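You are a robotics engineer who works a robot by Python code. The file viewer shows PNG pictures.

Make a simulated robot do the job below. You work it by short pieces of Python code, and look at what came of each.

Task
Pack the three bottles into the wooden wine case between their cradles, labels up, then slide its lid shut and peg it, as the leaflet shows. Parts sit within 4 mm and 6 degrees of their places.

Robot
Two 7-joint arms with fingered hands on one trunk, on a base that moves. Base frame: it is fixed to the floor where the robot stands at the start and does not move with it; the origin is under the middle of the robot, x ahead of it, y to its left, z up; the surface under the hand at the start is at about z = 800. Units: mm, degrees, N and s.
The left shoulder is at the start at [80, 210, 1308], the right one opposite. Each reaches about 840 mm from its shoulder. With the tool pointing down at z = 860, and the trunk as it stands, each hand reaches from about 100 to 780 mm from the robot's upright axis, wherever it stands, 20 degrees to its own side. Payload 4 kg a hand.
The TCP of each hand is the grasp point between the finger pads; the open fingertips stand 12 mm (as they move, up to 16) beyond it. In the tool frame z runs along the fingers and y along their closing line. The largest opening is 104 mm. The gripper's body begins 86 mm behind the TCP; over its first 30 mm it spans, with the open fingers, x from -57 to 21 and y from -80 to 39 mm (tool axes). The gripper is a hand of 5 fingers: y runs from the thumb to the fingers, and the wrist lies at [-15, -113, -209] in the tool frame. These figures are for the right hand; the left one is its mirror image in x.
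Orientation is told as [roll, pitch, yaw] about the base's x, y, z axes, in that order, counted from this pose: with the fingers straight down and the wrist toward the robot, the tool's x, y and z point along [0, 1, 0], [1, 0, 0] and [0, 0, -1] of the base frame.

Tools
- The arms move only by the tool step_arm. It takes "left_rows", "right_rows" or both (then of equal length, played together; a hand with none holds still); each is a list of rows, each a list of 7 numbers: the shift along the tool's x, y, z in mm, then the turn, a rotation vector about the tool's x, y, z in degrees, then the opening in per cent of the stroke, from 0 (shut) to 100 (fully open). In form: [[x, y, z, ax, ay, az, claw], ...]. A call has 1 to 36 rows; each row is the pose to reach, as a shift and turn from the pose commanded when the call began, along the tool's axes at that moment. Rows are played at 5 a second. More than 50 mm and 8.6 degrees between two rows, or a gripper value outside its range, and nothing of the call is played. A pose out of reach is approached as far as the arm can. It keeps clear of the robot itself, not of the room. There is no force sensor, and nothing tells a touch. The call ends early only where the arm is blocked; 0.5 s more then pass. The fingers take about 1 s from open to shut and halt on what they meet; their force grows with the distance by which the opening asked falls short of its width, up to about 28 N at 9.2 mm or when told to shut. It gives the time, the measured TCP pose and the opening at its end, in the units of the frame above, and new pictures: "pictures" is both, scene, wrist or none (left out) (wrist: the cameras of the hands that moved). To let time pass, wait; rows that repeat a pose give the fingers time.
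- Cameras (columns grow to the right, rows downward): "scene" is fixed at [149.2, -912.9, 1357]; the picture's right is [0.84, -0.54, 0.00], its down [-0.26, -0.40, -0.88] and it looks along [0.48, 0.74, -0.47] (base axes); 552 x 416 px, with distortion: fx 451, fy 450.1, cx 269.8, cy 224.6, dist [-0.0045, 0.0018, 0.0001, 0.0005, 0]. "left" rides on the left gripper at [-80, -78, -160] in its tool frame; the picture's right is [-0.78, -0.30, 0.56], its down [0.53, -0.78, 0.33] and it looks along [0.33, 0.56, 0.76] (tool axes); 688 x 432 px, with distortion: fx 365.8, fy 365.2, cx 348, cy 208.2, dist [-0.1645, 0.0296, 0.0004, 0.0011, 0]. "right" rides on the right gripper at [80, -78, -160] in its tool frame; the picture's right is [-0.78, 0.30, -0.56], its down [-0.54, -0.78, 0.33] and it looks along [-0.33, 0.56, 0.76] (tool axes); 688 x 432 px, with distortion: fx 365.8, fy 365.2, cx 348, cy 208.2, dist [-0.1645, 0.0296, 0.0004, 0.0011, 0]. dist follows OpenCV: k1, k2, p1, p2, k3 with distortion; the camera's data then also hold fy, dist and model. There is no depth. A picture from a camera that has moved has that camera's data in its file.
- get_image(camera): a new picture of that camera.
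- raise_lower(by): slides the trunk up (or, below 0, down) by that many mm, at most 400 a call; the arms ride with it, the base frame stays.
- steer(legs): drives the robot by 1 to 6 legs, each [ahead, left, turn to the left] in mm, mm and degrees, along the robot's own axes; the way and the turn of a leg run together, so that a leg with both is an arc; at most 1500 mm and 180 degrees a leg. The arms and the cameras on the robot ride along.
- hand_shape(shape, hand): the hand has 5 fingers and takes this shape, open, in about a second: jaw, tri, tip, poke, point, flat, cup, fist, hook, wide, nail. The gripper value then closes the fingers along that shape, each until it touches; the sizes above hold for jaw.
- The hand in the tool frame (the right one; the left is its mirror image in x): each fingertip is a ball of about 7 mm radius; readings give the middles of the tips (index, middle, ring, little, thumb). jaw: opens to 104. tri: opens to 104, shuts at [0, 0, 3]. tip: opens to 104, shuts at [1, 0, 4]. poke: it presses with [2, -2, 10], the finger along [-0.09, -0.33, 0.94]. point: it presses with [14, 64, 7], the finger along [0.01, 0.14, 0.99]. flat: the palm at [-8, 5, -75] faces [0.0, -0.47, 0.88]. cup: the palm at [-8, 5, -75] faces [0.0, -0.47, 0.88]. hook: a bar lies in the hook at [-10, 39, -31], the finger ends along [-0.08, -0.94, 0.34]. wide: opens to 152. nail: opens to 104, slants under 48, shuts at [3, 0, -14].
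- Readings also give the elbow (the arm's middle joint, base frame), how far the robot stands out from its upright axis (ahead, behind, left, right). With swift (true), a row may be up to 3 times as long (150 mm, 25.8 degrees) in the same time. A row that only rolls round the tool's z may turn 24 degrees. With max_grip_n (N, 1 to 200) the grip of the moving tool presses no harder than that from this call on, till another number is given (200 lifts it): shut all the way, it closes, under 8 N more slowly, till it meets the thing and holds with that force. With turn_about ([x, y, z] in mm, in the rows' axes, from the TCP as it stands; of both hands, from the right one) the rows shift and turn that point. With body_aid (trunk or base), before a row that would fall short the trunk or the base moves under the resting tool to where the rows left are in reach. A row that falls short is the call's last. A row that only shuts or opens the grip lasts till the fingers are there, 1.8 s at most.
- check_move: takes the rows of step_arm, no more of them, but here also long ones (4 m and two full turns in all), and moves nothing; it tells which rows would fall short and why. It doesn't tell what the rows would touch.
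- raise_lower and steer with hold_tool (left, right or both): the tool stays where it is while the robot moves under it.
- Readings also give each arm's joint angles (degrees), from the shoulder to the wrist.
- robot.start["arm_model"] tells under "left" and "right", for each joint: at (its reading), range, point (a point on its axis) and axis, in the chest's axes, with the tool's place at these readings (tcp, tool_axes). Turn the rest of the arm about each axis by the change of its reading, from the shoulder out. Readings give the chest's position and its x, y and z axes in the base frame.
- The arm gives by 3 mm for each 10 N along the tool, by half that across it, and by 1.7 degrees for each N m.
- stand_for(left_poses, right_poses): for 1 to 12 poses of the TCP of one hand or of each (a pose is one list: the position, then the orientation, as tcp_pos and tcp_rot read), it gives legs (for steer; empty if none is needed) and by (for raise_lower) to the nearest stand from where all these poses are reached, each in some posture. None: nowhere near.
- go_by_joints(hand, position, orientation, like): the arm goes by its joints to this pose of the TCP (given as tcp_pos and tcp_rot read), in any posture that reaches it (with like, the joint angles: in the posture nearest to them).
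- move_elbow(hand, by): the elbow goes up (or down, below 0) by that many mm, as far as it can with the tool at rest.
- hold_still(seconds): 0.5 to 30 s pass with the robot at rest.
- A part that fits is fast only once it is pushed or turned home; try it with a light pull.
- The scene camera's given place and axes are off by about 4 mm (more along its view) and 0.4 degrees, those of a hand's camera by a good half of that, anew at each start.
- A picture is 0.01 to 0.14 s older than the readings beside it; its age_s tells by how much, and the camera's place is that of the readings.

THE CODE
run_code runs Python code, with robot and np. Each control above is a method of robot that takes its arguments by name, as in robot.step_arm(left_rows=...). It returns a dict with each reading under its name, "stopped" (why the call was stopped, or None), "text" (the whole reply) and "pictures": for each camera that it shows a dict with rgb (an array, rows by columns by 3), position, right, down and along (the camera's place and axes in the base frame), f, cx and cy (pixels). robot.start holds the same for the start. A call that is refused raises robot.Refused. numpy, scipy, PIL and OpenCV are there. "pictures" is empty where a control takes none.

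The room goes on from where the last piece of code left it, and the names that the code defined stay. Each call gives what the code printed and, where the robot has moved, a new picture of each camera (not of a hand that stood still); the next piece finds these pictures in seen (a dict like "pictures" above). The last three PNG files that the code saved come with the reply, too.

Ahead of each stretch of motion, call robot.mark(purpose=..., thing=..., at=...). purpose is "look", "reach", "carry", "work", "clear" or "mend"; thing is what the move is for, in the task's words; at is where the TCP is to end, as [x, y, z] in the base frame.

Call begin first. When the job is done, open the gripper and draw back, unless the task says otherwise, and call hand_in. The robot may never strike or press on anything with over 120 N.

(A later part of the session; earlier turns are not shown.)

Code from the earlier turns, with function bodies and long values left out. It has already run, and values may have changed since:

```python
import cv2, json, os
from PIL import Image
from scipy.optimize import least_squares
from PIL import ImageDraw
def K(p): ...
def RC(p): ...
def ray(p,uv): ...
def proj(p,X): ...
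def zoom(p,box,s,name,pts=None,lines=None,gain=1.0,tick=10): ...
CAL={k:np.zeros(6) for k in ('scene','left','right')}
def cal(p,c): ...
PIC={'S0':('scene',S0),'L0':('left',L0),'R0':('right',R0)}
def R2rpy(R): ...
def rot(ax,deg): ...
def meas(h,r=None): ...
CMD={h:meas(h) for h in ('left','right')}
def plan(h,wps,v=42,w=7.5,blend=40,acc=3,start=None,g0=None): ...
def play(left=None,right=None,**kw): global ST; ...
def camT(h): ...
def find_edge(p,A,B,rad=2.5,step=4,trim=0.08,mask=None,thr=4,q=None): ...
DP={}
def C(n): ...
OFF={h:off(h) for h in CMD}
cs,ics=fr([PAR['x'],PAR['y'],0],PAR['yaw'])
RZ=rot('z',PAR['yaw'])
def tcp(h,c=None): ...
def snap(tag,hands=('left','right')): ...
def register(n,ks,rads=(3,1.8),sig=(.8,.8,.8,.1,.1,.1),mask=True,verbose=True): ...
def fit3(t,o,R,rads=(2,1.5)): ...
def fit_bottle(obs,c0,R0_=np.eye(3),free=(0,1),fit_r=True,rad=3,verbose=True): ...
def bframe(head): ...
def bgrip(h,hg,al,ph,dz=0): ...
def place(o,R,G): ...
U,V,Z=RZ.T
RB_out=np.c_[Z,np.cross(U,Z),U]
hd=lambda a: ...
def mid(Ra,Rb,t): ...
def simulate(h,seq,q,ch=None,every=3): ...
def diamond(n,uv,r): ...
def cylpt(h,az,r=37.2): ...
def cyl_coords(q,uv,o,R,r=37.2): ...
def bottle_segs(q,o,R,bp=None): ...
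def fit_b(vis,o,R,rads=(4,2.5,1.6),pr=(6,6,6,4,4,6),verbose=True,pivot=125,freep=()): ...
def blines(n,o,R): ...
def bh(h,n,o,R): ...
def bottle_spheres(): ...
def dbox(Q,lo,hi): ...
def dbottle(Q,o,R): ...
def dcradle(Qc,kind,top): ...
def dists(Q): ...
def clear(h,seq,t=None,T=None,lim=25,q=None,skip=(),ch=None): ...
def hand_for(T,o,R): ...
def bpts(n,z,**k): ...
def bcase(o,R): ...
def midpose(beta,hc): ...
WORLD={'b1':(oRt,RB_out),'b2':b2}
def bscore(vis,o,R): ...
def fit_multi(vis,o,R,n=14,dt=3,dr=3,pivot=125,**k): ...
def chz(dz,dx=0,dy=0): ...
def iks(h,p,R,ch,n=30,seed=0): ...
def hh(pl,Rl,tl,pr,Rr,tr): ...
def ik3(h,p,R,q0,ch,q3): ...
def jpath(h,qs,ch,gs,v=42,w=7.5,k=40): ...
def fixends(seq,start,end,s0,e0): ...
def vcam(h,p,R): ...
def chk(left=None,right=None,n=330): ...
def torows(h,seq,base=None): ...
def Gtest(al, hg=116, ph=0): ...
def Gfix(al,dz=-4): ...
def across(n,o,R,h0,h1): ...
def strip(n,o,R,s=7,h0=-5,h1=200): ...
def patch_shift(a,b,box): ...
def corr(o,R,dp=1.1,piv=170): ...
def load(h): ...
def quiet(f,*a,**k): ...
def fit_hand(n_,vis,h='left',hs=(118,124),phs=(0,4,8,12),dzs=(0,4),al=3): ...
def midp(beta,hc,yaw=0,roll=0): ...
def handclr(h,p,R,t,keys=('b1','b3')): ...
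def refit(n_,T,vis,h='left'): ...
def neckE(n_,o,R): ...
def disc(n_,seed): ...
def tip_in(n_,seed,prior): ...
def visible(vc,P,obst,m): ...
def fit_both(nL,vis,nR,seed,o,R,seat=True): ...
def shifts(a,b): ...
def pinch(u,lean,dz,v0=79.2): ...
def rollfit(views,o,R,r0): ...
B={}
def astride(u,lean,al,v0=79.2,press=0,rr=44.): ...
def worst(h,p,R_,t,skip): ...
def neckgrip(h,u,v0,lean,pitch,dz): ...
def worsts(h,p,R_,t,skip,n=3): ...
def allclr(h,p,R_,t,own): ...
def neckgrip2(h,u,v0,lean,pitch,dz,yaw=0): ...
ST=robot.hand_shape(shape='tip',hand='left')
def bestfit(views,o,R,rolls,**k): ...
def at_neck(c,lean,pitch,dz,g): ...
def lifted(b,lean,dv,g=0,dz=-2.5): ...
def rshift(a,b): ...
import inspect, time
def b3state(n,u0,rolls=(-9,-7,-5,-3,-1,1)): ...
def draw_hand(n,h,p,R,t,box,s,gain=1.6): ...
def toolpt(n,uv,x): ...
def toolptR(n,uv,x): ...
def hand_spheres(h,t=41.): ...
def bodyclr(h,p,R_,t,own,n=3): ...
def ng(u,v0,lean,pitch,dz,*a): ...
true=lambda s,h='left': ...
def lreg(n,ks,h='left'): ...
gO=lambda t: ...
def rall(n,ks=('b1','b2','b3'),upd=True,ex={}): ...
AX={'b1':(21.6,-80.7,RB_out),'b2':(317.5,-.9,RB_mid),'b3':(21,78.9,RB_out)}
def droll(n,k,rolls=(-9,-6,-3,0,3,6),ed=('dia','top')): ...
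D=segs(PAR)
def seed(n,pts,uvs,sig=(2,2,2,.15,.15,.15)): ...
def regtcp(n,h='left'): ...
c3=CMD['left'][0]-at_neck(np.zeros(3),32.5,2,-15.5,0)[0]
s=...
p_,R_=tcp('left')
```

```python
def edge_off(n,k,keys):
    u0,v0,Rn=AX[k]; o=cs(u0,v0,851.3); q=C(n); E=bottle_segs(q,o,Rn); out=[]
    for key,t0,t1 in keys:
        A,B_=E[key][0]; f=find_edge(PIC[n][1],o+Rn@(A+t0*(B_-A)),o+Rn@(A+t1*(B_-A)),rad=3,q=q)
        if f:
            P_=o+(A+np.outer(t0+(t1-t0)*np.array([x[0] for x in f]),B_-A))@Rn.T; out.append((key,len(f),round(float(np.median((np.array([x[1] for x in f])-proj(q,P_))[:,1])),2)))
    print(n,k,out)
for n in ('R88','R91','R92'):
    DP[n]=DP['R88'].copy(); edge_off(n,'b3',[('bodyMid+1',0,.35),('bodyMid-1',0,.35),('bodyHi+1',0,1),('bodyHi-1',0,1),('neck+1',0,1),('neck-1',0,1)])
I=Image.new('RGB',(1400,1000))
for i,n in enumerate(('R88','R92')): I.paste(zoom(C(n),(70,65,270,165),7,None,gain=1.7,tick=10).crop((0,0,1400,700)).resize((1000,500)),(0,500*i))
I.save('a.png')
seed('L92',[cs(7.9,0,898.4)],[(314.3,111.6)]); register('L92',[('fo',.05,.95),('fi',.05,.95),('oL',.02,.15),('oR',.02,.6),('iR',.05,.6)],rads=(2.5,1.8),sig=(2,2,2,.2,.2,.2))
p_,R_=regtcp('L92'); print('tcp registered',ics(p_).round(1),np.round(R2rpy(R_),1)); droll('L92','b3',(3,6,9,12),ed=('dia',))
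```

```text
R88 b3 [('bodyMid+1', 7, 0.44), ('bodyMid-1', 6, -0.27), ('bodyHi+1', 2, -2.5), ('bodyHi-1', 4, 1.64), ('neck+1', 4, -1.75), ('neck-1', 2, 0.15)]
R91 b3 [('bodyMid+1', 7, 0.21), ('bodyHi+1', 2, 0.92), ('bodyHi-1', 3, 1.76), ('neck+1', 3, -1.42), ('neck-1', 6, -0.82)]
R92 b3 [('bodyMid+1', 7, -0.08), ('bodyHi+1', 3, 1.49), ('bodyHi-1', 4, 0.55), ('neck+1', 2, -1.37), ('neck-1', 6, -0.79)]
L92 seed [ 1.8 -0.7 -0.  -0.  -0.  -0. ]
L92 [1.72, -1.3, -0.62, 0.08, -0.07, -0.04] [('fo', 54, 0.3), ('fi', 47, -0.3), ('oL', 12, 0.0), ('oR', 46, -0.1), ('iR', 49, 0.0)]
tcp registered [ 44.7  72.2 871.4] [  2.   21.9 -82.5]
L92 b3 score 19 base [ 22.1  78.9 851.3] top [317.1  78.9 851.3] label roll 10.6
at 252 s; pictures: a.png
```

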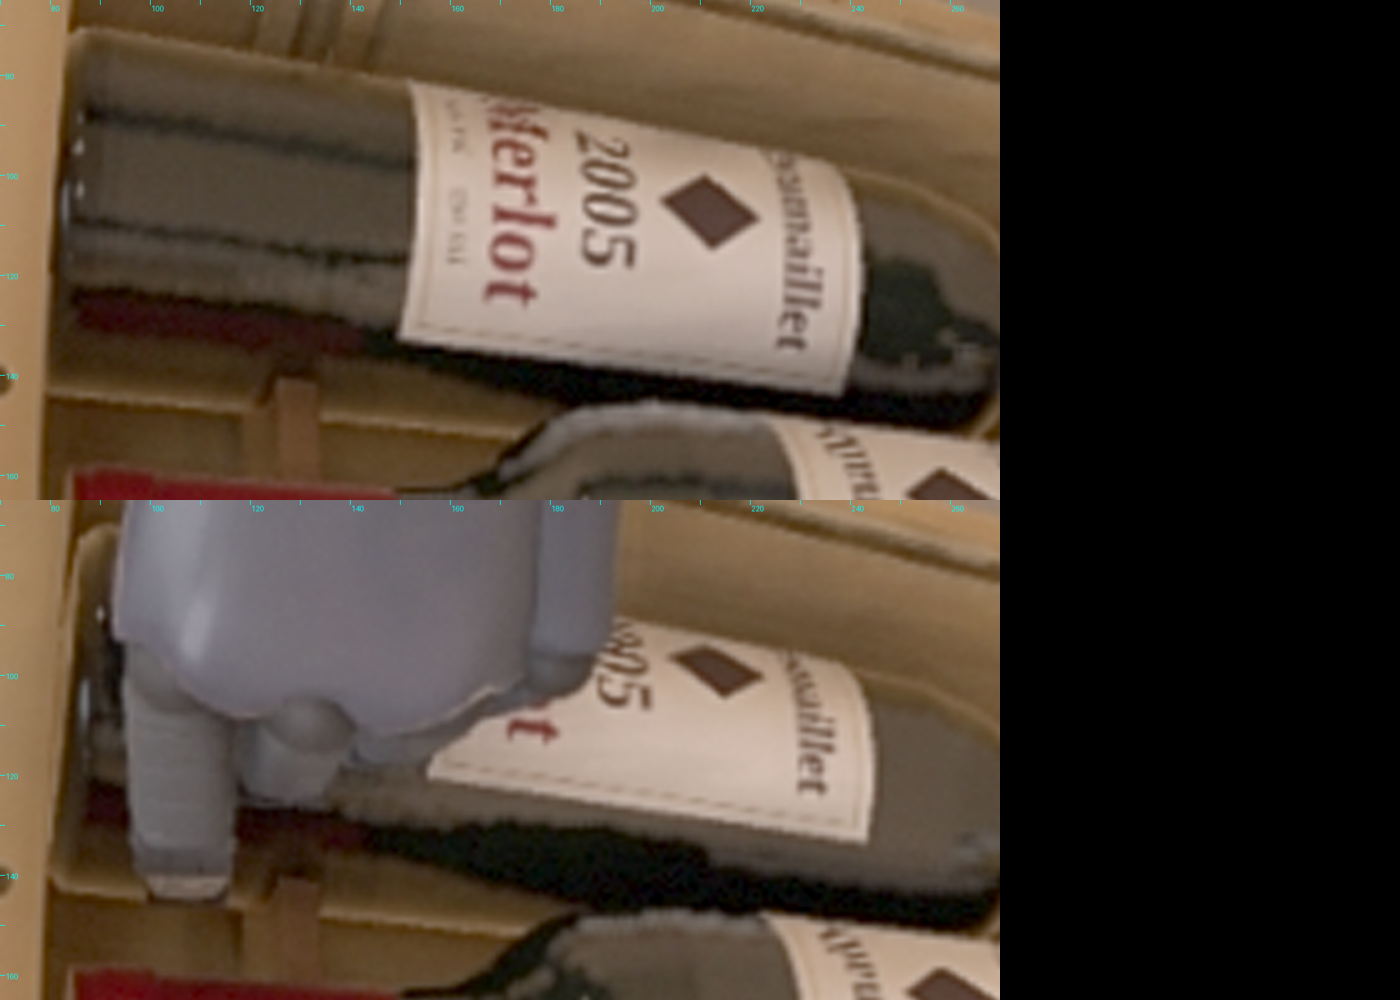

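```python
p0,R0=CMD['left']; ax3=p0+R0@np.array([0,3.0,22.5])
s=[(ax3+rot(U,a)@(p0-ax3)-Z*dz,rot(U,a)@R0,0) for a,dz in ((1,1),(3.5,1.8),(6,2),(8,2))]
print(R2rpy(s[-1][1]))
play(left=s); snap('93'); print(ST['left_fingertips']); rshift('R92','R93')
DP['R93']=DP['R88'].copy(); droll('R93','b3',(0,3,6,9)); edge_off('R93','b3',[('bodyMid+1',0,.35)])
zoom(C('R93'),(40,0,340,220),4,'b.png',gain=1.6,tick=20)
```

```text
[  2.2  29.7 -82.2]
t 253.5 stopped None
left [560.1 -30.5 871.5] [  2.   29.1 -82.3] w 51.5 err [-1.9 -2.6  3.2] [-0.62, 0.1, -0.01] q [-65.4  28.1  44.9  80.5 -13.4 -95.4 -62. ] elb [294.2, 65.8, 1037.9]
[[-1.0, 37.1, 4.1], [8.3, -2.8, -58.1], [25.1, -4.8, -64.7], [36.4, -5.8, -69.6], [-1.2, -33.1, 2.7]]
b1 [-0.25, -0.28] b2 [-0.17, -0.41] b3 [1.43, 2.74] case [-0.26, -0.37] [-0.27, -0.28] crF [-0.21, 0.02] b2 cap [-0.29, -0.25] b1 cap [0.1, -0.3] floor [-0.09, -0.07]
R93 b3 score 26 base [ 23.3  78.9 851.3] top [318.3  78.9 851.3] label roll 5.1
R93 b3 [('bodyMid+1', 7, 0.56)]
at 254 s; pictures: scene, left, b.png
```

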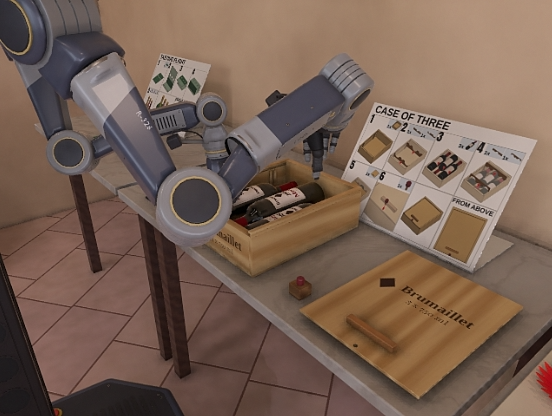

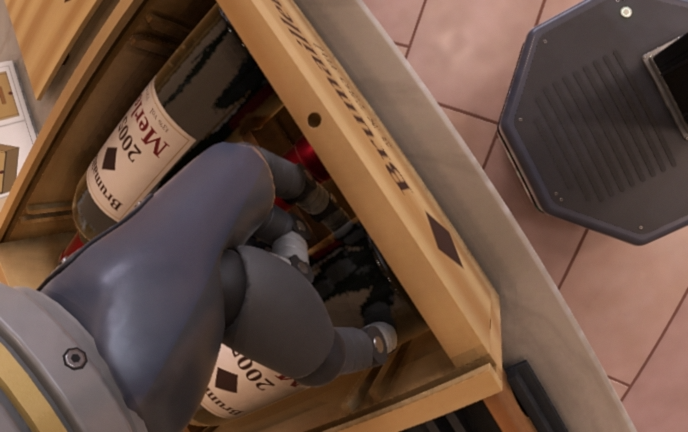

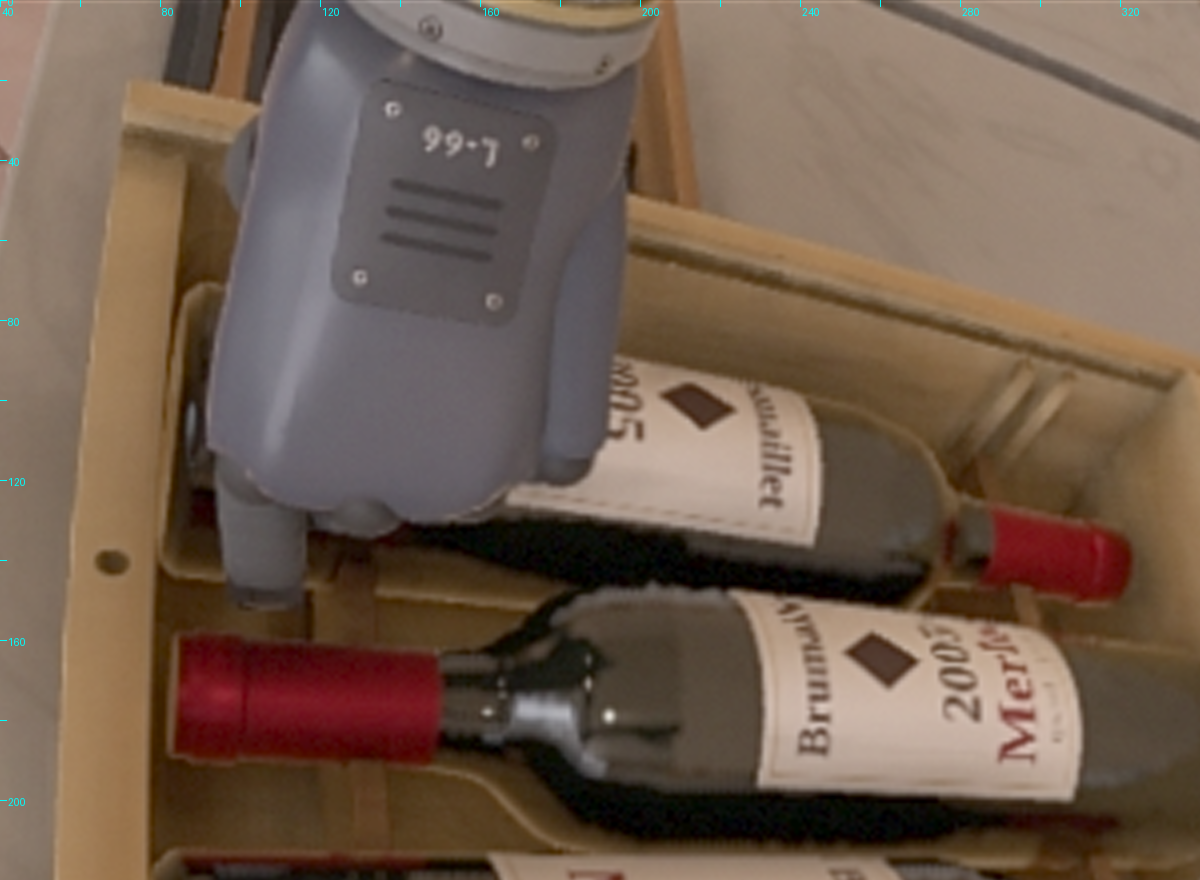

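```python
p0,R0=CMD['left']
s=[(ax3+rot(U,a)@(p0-ax3)-Z*dz+V*dv,rot(U,a)@R0,0) for a,dz,dv in ((1.5,.3,.3),(3.4,.6,.7),(4.2,.6,.8))]
play(left=s); snap('94'); print(ST['left_fingertips']); rshift('R93','R94')
DP['R94']=DP['R88'].copy(); register('R94',[('oR',0,.8),('iR',0.02,.8),'fo','fi'],rads=(3,1.8),mask=False); droll('R94','b3',(0,3,6)); edge_off('R94','b3',[('bodyMid+1',0,.35)])
```

```text
t 254.4 stopped None
left [560.  -30.9 870.1] [  2.3  33.3 -82.4] w 49.3 err [-2.1 -2.4  3.1] [-0.59, -0.13, -0.26] q [-65.1  29.8  42.8  77.3 -17.6 -95.9 -60.3] elb [295.3, 60.3, 1040.9]
[[0.9, 36.9, 4.0], [8.1, -1.7, -57.5], [25.3, -3.2, -64.9], [37.8, -4.8, -71.1], [-0.4, -33.1, 3.0]]
b1 [0.24, 0.52] b2 [0.16, 0.17] b3 [1.08, 1.48] case [0.33, 0.14] [0.47, 0.28] crF [0.07, -0.43] b2 cap [0.37, 0.51] b1 cap [0.01, 0.1] floor [0.22, 0.12]
R94 [-0.46, -0.82, 0.17, -0.02, 0.01, -0.04] [('oR', 59, -0.0), ('iR', 60, -0.0), ('fo', 59, -0.2), ('fi', 53, 0.2)]
R94 b3 score 28 base [ 24.4  78.9 851.3] top [319.4  78.9 851.3] label roll 2.1
R94 b3 [('bodyMid+1', 7, 0.07)]
at 255 s; pictures: scene, left
```

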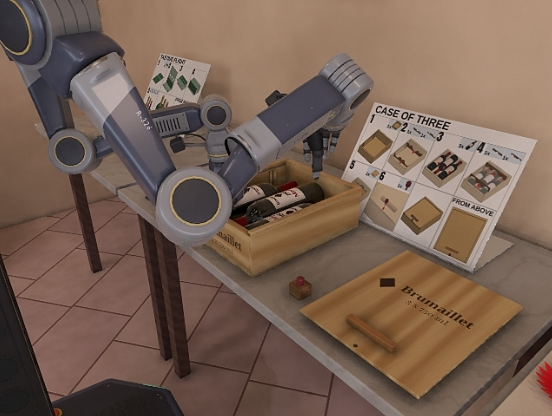

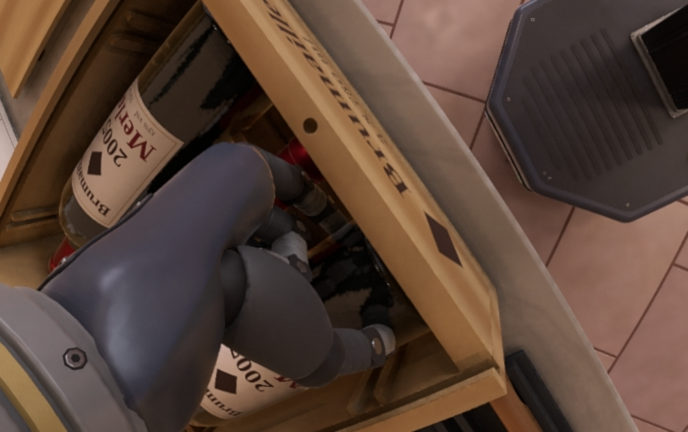

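```python
WORLD['b3']=(cs(24.4,78.9,851.3),RB_out); WORLD['b1']=(cs(21.6,-80.7,851.3),RB_out)
for off_,l0 in ((15,-23),(17,-20),(19,-18)):
    t=np.sqrt(40.5**2-off_**2); tO=np.sqrt(46**2-off_**2); tR=np.sqrt(45**2-off_**2)
    for l_,tt in ((l0,tO),(l0-11,t),(l0-11,tR)):
        p,R_=neckgrip('left',42,-80.7,l_,0,-3-off_); print(off_,l_,round(tt,1),bodyclr('left',p,R_,tt,'b1',4))
OFF['left']=(np.array([-2.2,-.8,.4]),OFF['left'][1])
p0,R0=CMD['left']; sR=[(p0-R0[:,2]*2.5,R0,68)]
sR+=plan('left',[ng(44,82,31,2,-42,68,16),ng(44,70,18,0,-72,68,28),ng(43,-60,-10,0,-74,68,36),ng(42.5,-79.5,-20,0,-44,68,22)],v=30,blend=16,start=sR[0][:2],g0=68)
for p,R_,g in true(sR): print(ics(p).round(0),round(g),bodyclr('left',p,R_,7.5+g*.52,'b3' if ics(p)[1]>55 else 'b1'))
chk(left=sR); simulate('left',sR,np.array(ST['left_joint angles']))
```

```text
15 -23 43.5 wallR 0.8@43,3 b2 3.1@-46,-19 b1 5.2@41,-10 rib 6.8@43,3
15 -34 37.6 b2 -1.3@-41,-26 b1 1.4@37,-10 wallF 6.1@-31,-68 wallL 10.5@-92,-181
15 -34 42.4 b2 -3.9@-44,-26 b1 4.5@41,-10 wallF 6.0@-32,-68 wallR 8.1@42,3
17 -20 42.7 wallR 0.7@42,3 b1 5.9@41,-10 b2 6.6@-44,-14 rib 6.7@42,3
17 -31 36.8 b2 1.6@-41,-19 b1 2.1@36,-10 wallF 7.7@-33,-63 crF 11.9@-39,-8
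17 -31 41.7 b2 -1.4@-45,-19 b1 5.2@40,-10 wallF 7.6@-34,-63 wallR 8.0@41,3
19 -18 41.9 wallR 1.1@41,3 b1 6.6@40,-10 rib 6.8@41,3 b2 9.4@-44,-14
19 -29 35.8 b1 2.8@35,-10 b2 3.7@-41,-19 wallF 9.0@-35,-58 crF 12.6@-37,-3
19 -29 40.8 b2 0.6@-44,-19 b1 5.9@39,-10 wallR 8.5@40,3 wallF 8.9@-36,-58
[ 46.  67. 870.] 68 b2 2.6@40,-21 b3 6.3@41,-10 rib 9.0@-42,2
[ 45.  65. 875.] 68 b2 4.1@40,-15 b3 9.8@41,-10 crF 10.1@42,-1
[ 44.  59. 890.] 68 b2 7.0@42,3 wallF 13.6@39,-40 crF 15.0@42,3
[ 44.  53. 907.] 68 b2 17.5@42,3 wallF 18.9@40,-15 wallL 24.2@-42,2
[ 44.  41. 919.] 68 wallF 21.6@42,3 b2 31.4@42,3 b3 33.2@-42,2
[ 44.  17. 921.] 68 wallF 23.5@42,3 b3 32.0@-42,2 b2 42.6@42,3
[ 43.  -7. 922.] 68 wallF 26.4@42,3 b3 37.4@-42,2 b1 40.9@41,-10
[ 43. -30. 923.] 68 wallF 25.8@-42,2 b1 41.3@41,-10 wallR 43.9@42,3
[ 43. -50. 918.] 68 wallF 20.9@-42,2 wallR 25.4@42,3 rib 31.3@42,3
[ 43. -60. 900.] 68 wallR 13.8@42,3 rib 17.0@42,3 b2 17.0@-42,2
[ 42. -64. 893.] 68 wallR 10.0@42,3 rib 11.8@42,3 b2 12.4@-42,2
11 rows: every row is in reach left 
0 [562. -30. 869.] [-64.  31.  43.  76. -18. -96. -61.] 0.0 elb [ 298.   56. 1043.] wr [ 572.  -51. 1106.]
3 [562. -45. 907.] [-65.  31.  46.  85. -10. -99. -63.] 0.0 elb [ 297.   53. 1044.] wr [ 571.  -20. 1144.]
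6 [ 569. -103.  922.] [-67.  30.  54.  87.   9. -91. -66.] 0.0 elb [ 287.   53. 1042.] wr [ 569.    4. 1135.]
9 [ 575. -157.  900.] [-71.  26.  62.  80.  30. -76. -77.] 0.0 elb [ 272.   66. 1034.] wr [ 567.   15. 1065.]
10 [ 576. -161.  892.] [-71.  25.  63.  77.  34. -74. -80.] 0.0 elb [ 271.   69. 1033.] wr [ 566.   18. 1050.]
at 258 s; pictures: scene
```

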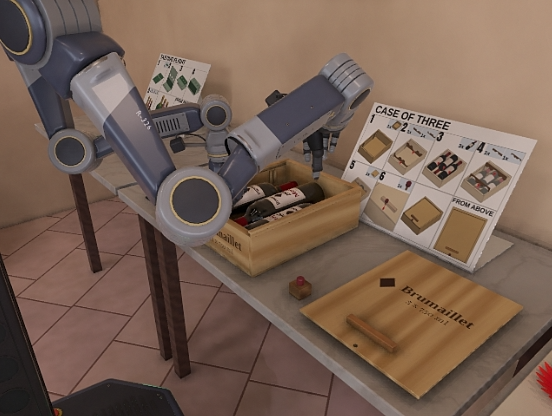

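```python
robot.mark(purpose='mend',thing='right bottle (turn its label upright)',at=neckgrip('left',42,-80.7,-20.5,0,-20.5)[0].round(0).tolist())
play(left=sR); snap('95'); print(ST['left_fingertips']); p_,R_=tcp('left'); print('tcp',ics(p_).round(1),'wanted',ics(true(sR)[-1][0]).round(1))
DP['R95']=DP['R88'].copy(); register('R95',[('oR',0,.8),('iR',0.3,.8),'fo',('oL',.3,1)],rads=(3,1.8),mask=False)
for k in B: droll('R95',k,(-7,-3,1,4))
zoom(C('R95'),(40,0,380,310),3.2,'b.png',gain=1.5,tick=20)
```

```text
t 261.4 stopped None
left [ 574.5 -161.   892.4] [ -0.2 -19.8 -82.3] w 69.9 err [-1.4  0.   0.2] [0.25, 0.37, -0.1] q [-73.4  25.   64.4  78.8  33.  -74.2 -79.1] elb [265.0, 68.6, 1036.1]
[[0.2, 41.8, 4.8], [8.7, -3.9, -47.0], [25.1, -6.9, -54.9], [37.5, -8.2, -61.7], [0.2, -44.4, 3.0]]
tcp [ 44.  -63.3 893.8] wanted [ 42.5 -64.5 892.6]
R95 [-0.76, -0.91, 0.69, 0.01, 0.03, -0.01] [('oR', 58, -0.1), ('iR', 39, -0.0), ('fo', 59, 0.0), ('oL', 41, 0.1)]
R95 b1 score 35 base [ 21.3 -80.7 851.3] top [316.3 -80.7 851.3] label roll -8.5
R95 b2 score 28 base [317.   -0.9 851.3] top [ 22.   -0.9 851.3] label roll 5.6
R95 b3 score 27 base [ 25.1  78.9 851.3] top [320.1  78.9 851.3] label roll -0.7
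at 261 s; pictures: scene, left, b.png
```

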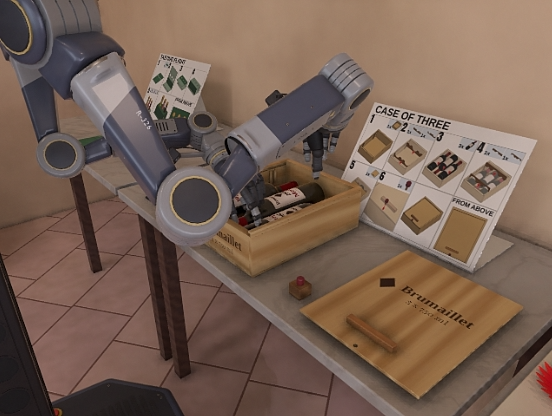

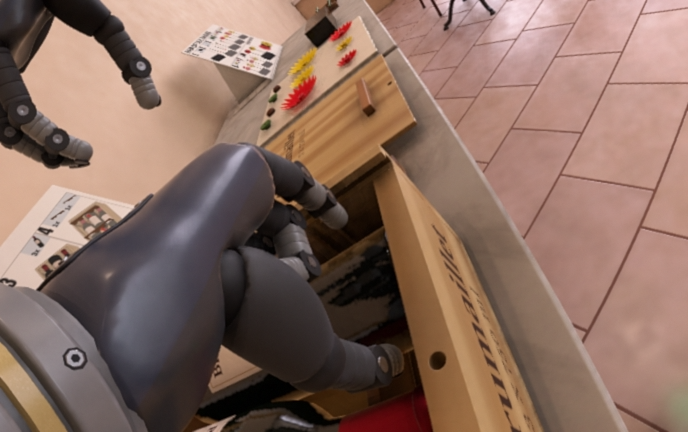

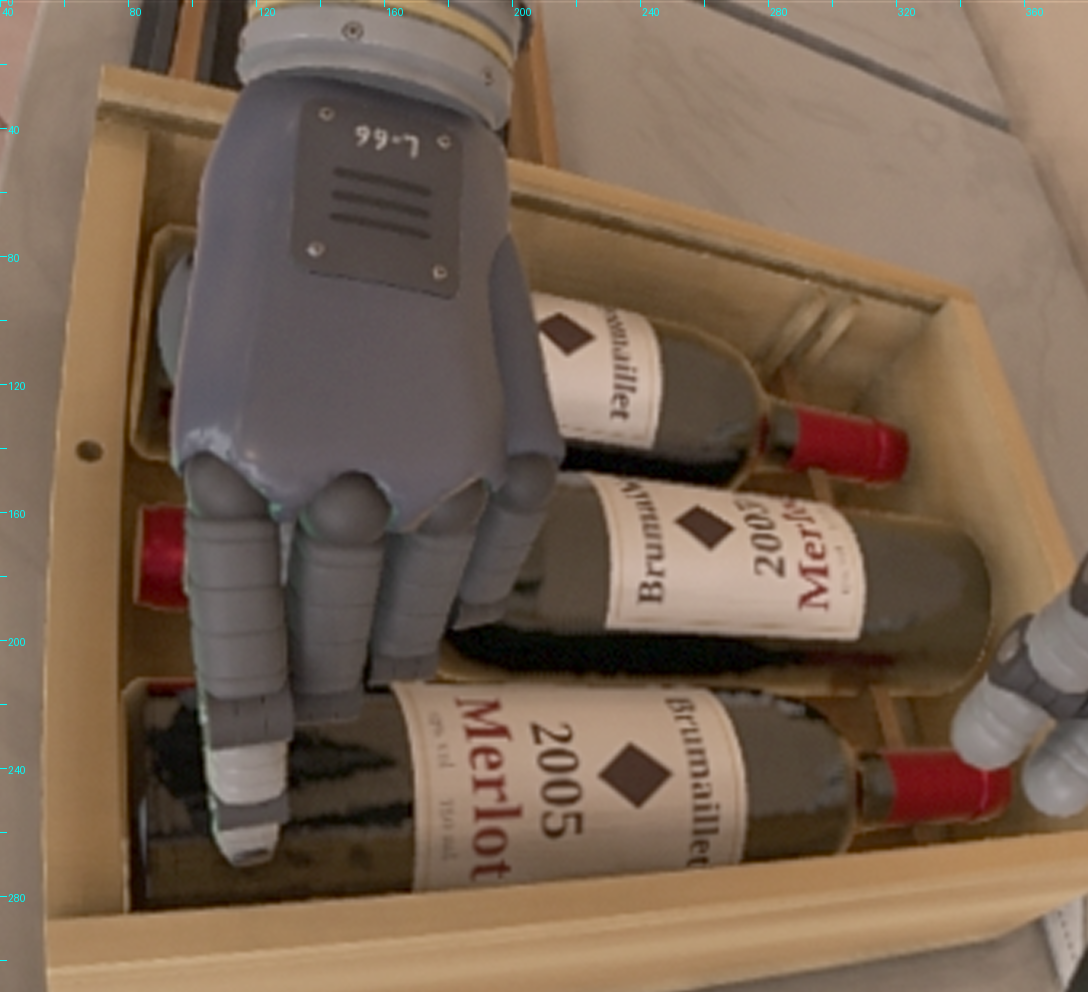

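```python
def diaroll(n,k,guess,ref=None):
    u0,v0,Rn=AX[k]; q=C(n); o=cs(u0,v0,851.3); g=PIC[n][1]['rgb'].astype(float)[...,1]
    c=proj(q,np.array([o+rot(U,-guess)@Rn@np.array([37.2,0,127.])]))[0]; x0,y0=int(c[0])-19,int(c[1])-19; roi=cv2.resize(g[y0:y0+39,x0:x0+39],None,fx=4,fy=4,interpolation=cv2.INTER_LINEAR)
    dark=np.percentile(roi[70:86,70:86],30); th=(dark+np.percentile(roi,70))/2
    nl,lab=cv2.connectedComponents(cv2.erode((roi<th).astype(np.uint8),np.ones((5,5),np.uint8))); l_=np.bincount(lab[66:90,66:90].ravel(),minlength=nl)[1:].argmax()+1
    ys,xs=np.nonzero(lab==l_); uv=np.array([(xs.mean()+.5)/4-.5+x0,(ys.mean()+.5)/4-.5+y0])
    if ref is not None: uv=uv-np.array([0,ref])
    oo,d=ray(q,uv); a=Rn.T@(oo-o); d=Rn.T@d; A=d[0]**2+d[1]**2; Bq=a[0]*d[0]+a[1]*d[1]; t=(-Bq-np.sqrt(Bq**2-A*(a[0]**2+a[1]**2-36.7**2)))/A; P_=a+t*d
    w=RZ.T@Rn@np.array([P_[0],P_[1],0]); return round(float(np.degrees(np.arctan2(w[1],w[2]))),2),round(float(ics(o+Rn[:,2]*(P_[2]-127))[0]),1)
for n,gs in (('R73',(-4,-3,-9)),('R88',(-6,4,-9)),('R95',(-8,5,0))): print(n,[diaroll(n,k,g) for k,g in zip(('b1','b2','b3'),gs)])
t0=time.time(); print(patch_shift(PIC['R88'][1],PIC['R95'][1],(190,268,290,300)),time.time()-t0)
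seed('L95',[cs(7.9,0,898.4)],[(437.7,359.7)]); register('L95',[('fo',.3,.95),('fi',.3,.95)],rads=(2.5,1.8),sig=(1.5,1.5,1.5,.15,.15,.15))
p_,R_=regtcp('L95'); print('tcp registered',ics(p_).round(1),np.round(R2rpy(R_),1)); F=np.array(ST['left_fingertips'],float)
zoom(C('L95'),(280,120,520,432),3.2,'a.png',gain=1.6,tick=20,lines=[D[k] for k in ('fo','fi','oR','iR')])
zoom(C('R95'),(80,200,160,300),9,'b.png',gain=1.6,pts=np.array([p_+F[0]@R_.T,tcp('left')[0]+F[0]@R_.T]))
```

```text
R73 [(-4.31, 21.2), (-2.89, 316.8), (-9.14, 23.3)]
R88 [(-6.42, 21.1), (3.96, 317.4), (-9.25, 18.9)]
R95 [(-8.85, 21.0), (5.36, 317.4), (8.44, 16.2)]
[-0.5799999833106995, -0.019999999552965164] 0.02273845672607422
L95 seed [ 2.4 -0.4 -0.5 -0.  -0.   0. ]
L95 [1.91, -3.41, -1.65, -0.05, -0.07, -0.02] [('fo', 55, 0.1), ('fi', 50, -0.1)]
tcp registered [ 40.6 -66.6 894.6] [ -0.  -20.  -82.5]
at 261 s; pictures: a.png, b.png
```

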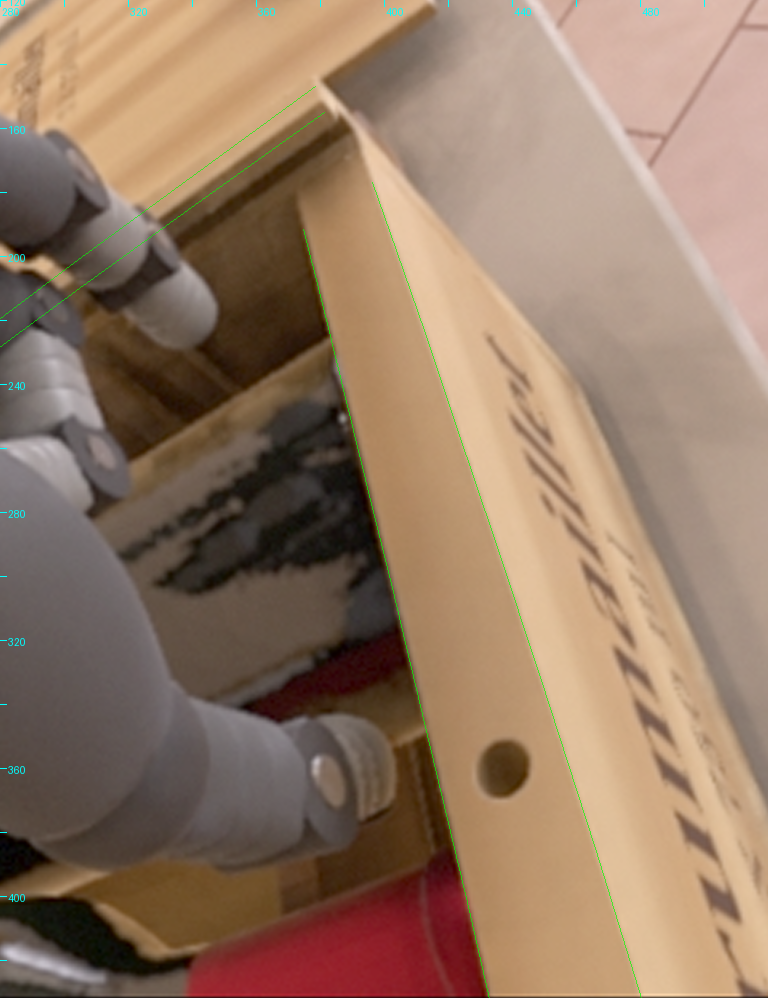

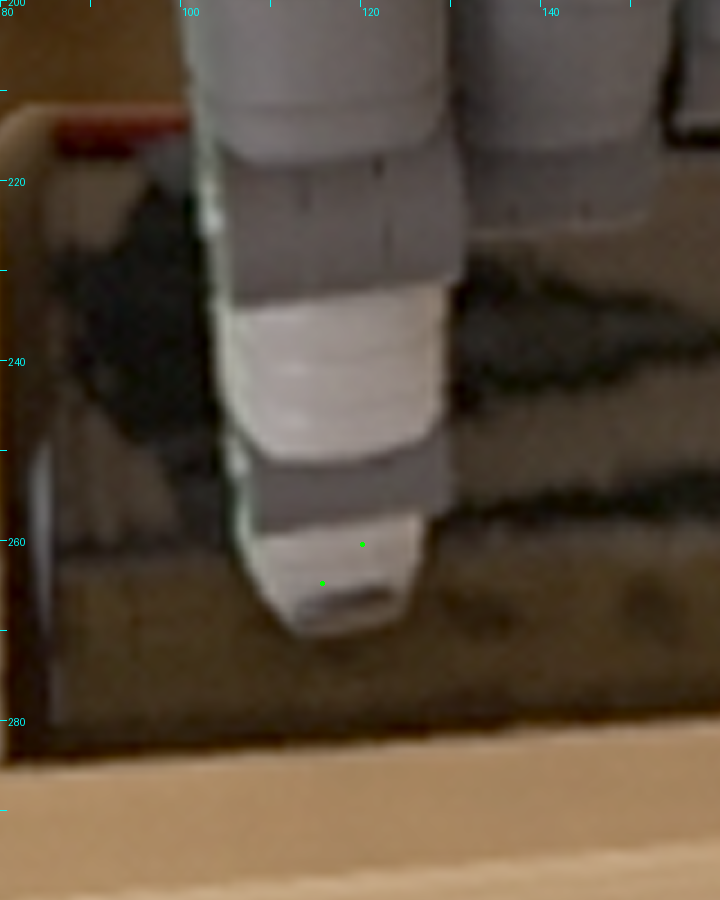

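```python
def quick(tag,k,guess,refpic,box):
    snap(tag,('right',)); n='R'+tag; DP[n]=DP[refpic].copy(); ref=patch_shift(PIC[refpic][1],PIC[n][1],box)[1]; a=diaroll(n,k,guess,ref); print(n,k,a,'ref',round(ref,2)); return a[0]
def turn(ax,a,extra=np.zeros(3),g=0):
    p0,R0=CMD['left']; n=max(2,int(np.ceil(abs(a)/2.4))+1); f=np.linspace(0,1,n+1)[1:]; f=.5*f+.5*(3*f**2-2*f**3)
    return [(ax+rot(U,-a*x)@(p0-ax)+extra*x,rot(U,-a*x)@R0,g) for x in f]
def axis_now():
    F=np.array(ST['left_fingertips'],float); t=(F[0,1]-F[4,1])/2; p0,R0=CMD['left']; return p0+R0@np.array([0,(F[0,1]+F[4,1])/2,3.5+np.sqrt(max(25,41.3**2-t**2))])
s=plan('left',[ng(42,-79.3,-20,0,-30,68,10),ng(42,-79.7,-20,0,-20.3,68,7)],v=10,blend=6)
play(left=s+[s[-1][:2]+(0,)]); print(ST['left_fingertips'])
BX=(190,268,290,300); r0=quick('96','b1',-8.5,'R95',BX); ax1=axis_now(); print(ics(ax1+OFF['left'][0]).round(1))
play(left=turn(ax1,7,U*1.5-Z*1)); print(ST['left_fingertips']); r1=quick('97','b1',-3,'R95',BX)
a2=float(np.clip((0.6-r1)*1.2,0,6))
if r1-r0>2.5 and a2>.6:
    play(left=turn(ax1+U*1.5-Z,a2)); print(ST['left_fingertips']); r2=quick('98','b1',0,'R95',BX)
p0,R0=CMD['left']; play(left=[(p0-R0[:,2]*3+R0[:,1]*1.5,R0,64)]); r3=quick('99','b1',0,'R95',BX)
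```

```text
t 264.2 stopped None
left [ 574.2 -167.6  870.3] [ -0.2 -19.6 -82.3] w 62.4 err [-2.3  1.7  0.3] [0.45, 0.39, -0.1] q [-72.5  25.1  63.9  73.9  33.7 -70.7 -82. ] elb [269.0, 70.2, 1030.4]
[[0.4, 39.4, 4.4], [7.9, -3.7, -49.5], [25.2, -6.9, -57.8], [36.5, -8.2, -64.3], [-0.1, -35.1, 3.3]]
R96 b1 (-9.1, 20.9) ref 0.13
[ 42.1 -82.1 851.1]
t 265.9 stopped None
left [ 577.5 -165.   869. ] [  0.  -26.9 -82.2] w 59.4 err [-0.2  1.9  1.3] [0.18, 0.13, 0.06] q [-71.8  23.1  66.4  71.7  43.8 -70.2 -89.5] elb [269.2, 81.3, 1028.9]
[[-0.9, 39.5, 4.1], [8.4, -3.5, -51.5], [24.9, -6.2, -58.6], [35.8, -7.8, -64.7], [-1.1, -33.4, 3.1]]
R97 b1 (-8.67, 21.2) ref 0.21
t 266.9 stopped None
left [ 575.8 -165.2  871.1] [  0.1 -26.9 -82.2] w 62.5 err [-1.9  1.6  0.1] [0.19, 0.04, 0.1] q [-72.3  22.9  66.4  72.3  43.9 -70.1 -89. ] elb [268.3, 81.4, 1030.3]
R99 b1 (-9.25, 21.1) ref -0.08
at 267 s; pictures: scene, left
```

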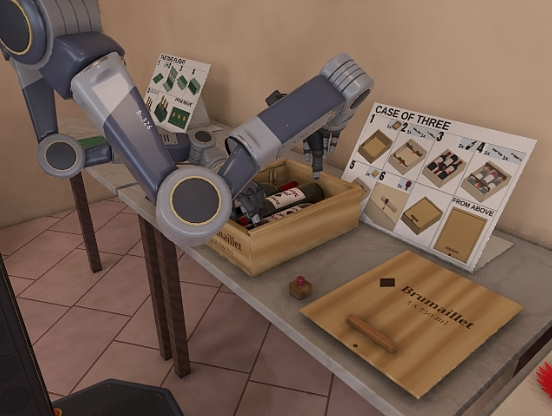

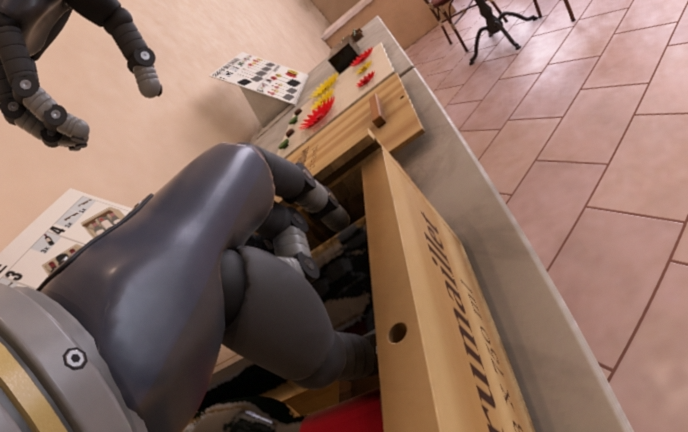

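```python
def extra():
    F=np.array(ST['left_fingertips'],float); e=F[0,1]-F[4,1]-14-ST['left_width']; print('tips',F[0].tolist(),F[4].tolist(),'extra',round(e,1)); return e
s=plan('left',[ng(42,-80.3,-23,0,-21.5,67,8),ng(42,-80.6,-21.5,0,-18.5,67,6)],v=10,blend=5)
play(left=s); p_,R_=meas('left'); print('err',(p_-CMD['left'][0]).round(1))
p0,R0=CMD['left']; play(left=[(p0,R0,0)]); e=extra()
play(left=[(p0+R0[:,2]*1.3,R0,0),(p0+R0[:,2]*2.2,R0,0)]); e=extra()
if e<3.5:
    ST=robot.hold_still(seconds=.8); e=extra()
r0=quick('100','b1',-9,'R95',BX); ax1=axis_now()+R0[:,2]*-1.5
if e>2.5:
    play(left=turn(ax1,6.5,U*1.2)); extra(); r1=quick('101','b1',-3,'R95',BX)
```

```text
t 268.1 stopped None
left [ 574.  -169.6  868.3] [  0.  -21.8 -82.2] w 69.3 err [-2.6  0.8  0.2] [-0.22, 0.11, 0.07] q [-72.3  24.2  63.9  73.2  36.9 -69.7 -83.9] elb [268.2, 74.6, 1029.7]
err [-2.6  0.8  0.2]
t 269.3 stopped None
left [ 573.7 -169.9  868.8] [  0.1 -21.9 -82.4] w 62.0 err [-2.9  0.5  0.7] [-0.31, 0.01, -0.09] q [-72.4  24.2  63.9  73.2  37.  -69.8 -83.9] elb [268.2, 74.6, 1029.7]
tips [-0.5, 38.9, 3.7] [-0.4, -36.3, 3.2] extra -0.8
t 270.2 stopped None
left [ 574.9 -169.9  868.7] [  0.  -22.  -82.3] w 62.1 err [-1.9  1.3  2.6] [-0.42, 0.09, -0.03] q [-72.2  24.3  63.9  72.8  37.1 -69.5 -84.1] elb [268.2, 74.6, 1029.7]
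tips [-0.5, 38.9, 3.7] [-0.4, -36.3, 3.2] extra -0.9
tips [-0.5, 38.9, 3.7] [-0.4, -36.3, 3.2] extra -0.9
R100 b1 (-9.08, 21.3) ref 0.12
at 272 s; pictures: scene, left
```

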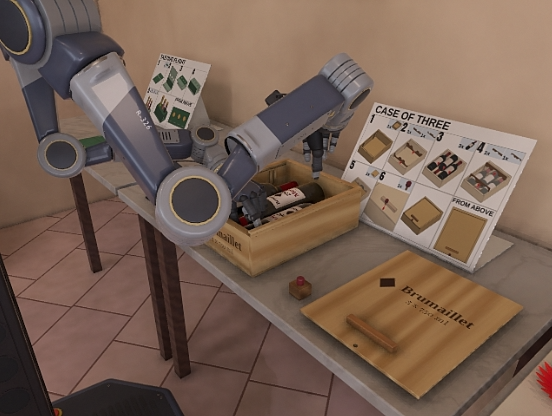

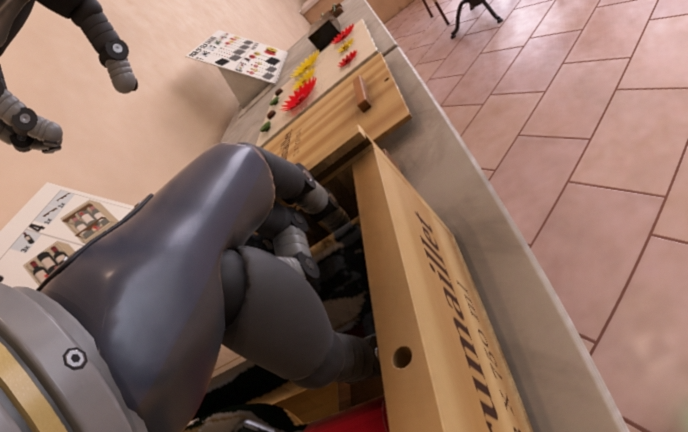

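```python
print(ST['left_fingertips'])
def sq(): return ST['left_fingertips'][1][2]
p0,R0=CMD['left']; pb=p0-R0[:,2]*2.2
play(left=[(pb,R0,0),(pb+Z*1.5,R0,0),(pb+Z*2.2,R0,0),(pb+Z*2.2,R0,0)]); extra(); print('curl',sq())
if sq()>-54:
    play(left=[(pb+Z*3.4,R0,0),(pb+Z*3.4,R0,0),(pb+Z*3.4,R0,0)],max_grip_n=27); extra(); print('curl',sq())
r0=quick('101','b1',-9,'R95',BX)
if sq()<-54:
    ax1=axis_now(); play(left=turn(ax1,6.5,U*1.2)); extra(); print('curl',sq()); r1=quick('102','b1',-3,'R95',BX)
```

```text
[[-0.5, 38.9, 3.7], [8.5, -4.8, -49.7], [25.5, -7.1, -58.6], [35.5, -8.1, -64.1], [-0.4, -36.3, 3.2]]
t 273.2 stopped None
left [ 575.5 -169.7  869.5] [  0.  -21.7 -82.4] w 61.3 err [-1.1  0.7 -0.8] [-0.12, 0.13, -0.13] q [-72.3  24.3  63.7  73.4  36.8 -69.8 -83.6] elb [268.2, 74.6, 1029.7]
tips [-0.1, 37.8, 4.1] [-0.4, -36.3, 3.2] extra -1.2
curl -49.7
t 273.9 stopped None
left [ 574.3 -170.3  872.1] [  0.  -21.7 -82.4] w 60.6 err [-2.3  0.1  0.6] [-0.12, 0.13, -0.13] q [-72.4  24.2  63.7  73.7  36.9 -69.9 -83.3] elb [270.4, 75.9, 1032.1]
tips [1.0, 36.8, 3.7] [-0.4, -36.3, 3.2] extra -1.5
curl -49.7
R101 b1 (-9.43, 21.3) ref 0.13
at 274 s; pictures: scene, left
```

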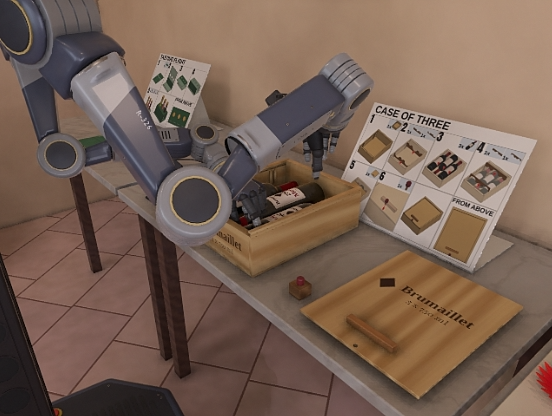

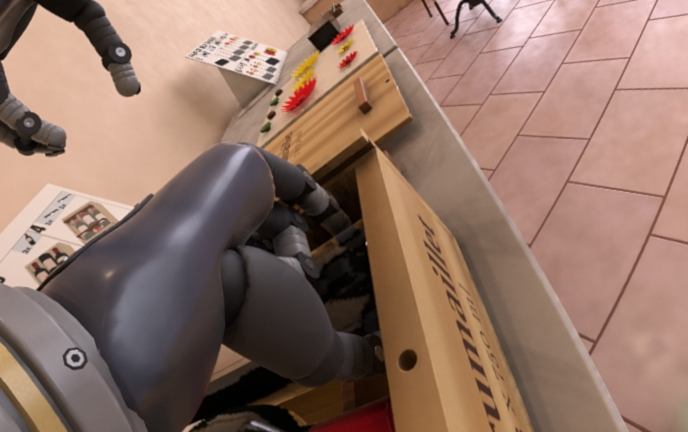

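```python
ns=['L76','L77','L80','L78','L83','L86','L87','L89','L91','L92','L93','L101']
I=Image.new('RGB',(4*375,3*400))
for i,n in enumerate(ns):
    J=zoom(PIC[n][1],(250,150,375,283),3,None,gain=1.9,tick=20); ImageDraw.Draw(J).text((40,30),n,fill=(255,255,0)); I.paste(J,(375*(i%4),400*(i//4)))
I.save('a.png')
```

```text
Traceback (most recent call last):
  File "code219", line 4, in <module>
    J=zoom(PIC[n][1],(250,150,375,283),3,None,gain=1.9,tick=20); ImageDraw.Draw(J).text((40,30),n,fill=(255,255,0)); I.paste(J,(375*(i%4),400*(i//4)))
           ~~~^^^
KeyError: 'L101'
at 274 s; pictures: none, as the robot has not moved
```

```python
snap('101b',('left',)); ns[-1]='L101b'
I=Image.new('RGB',(4*375,3*400))
for i,n in enumerate(ns):
    J=zoom(PIC[n][1],(250,150,375,283),3,None,gain=1.9,tick=20); ImageDraw.Draw(J).text((40,30),n,fill=(255,255,0)); I.paste(J,(375*(i%4),400*(i//4)))
I.save('a.png')
zoom(C('R101'),(60,100,260,310),5,'b.png',gain=1.6,tick=20)
```

```text
at 274 s; pictures: a.png, b.png
```

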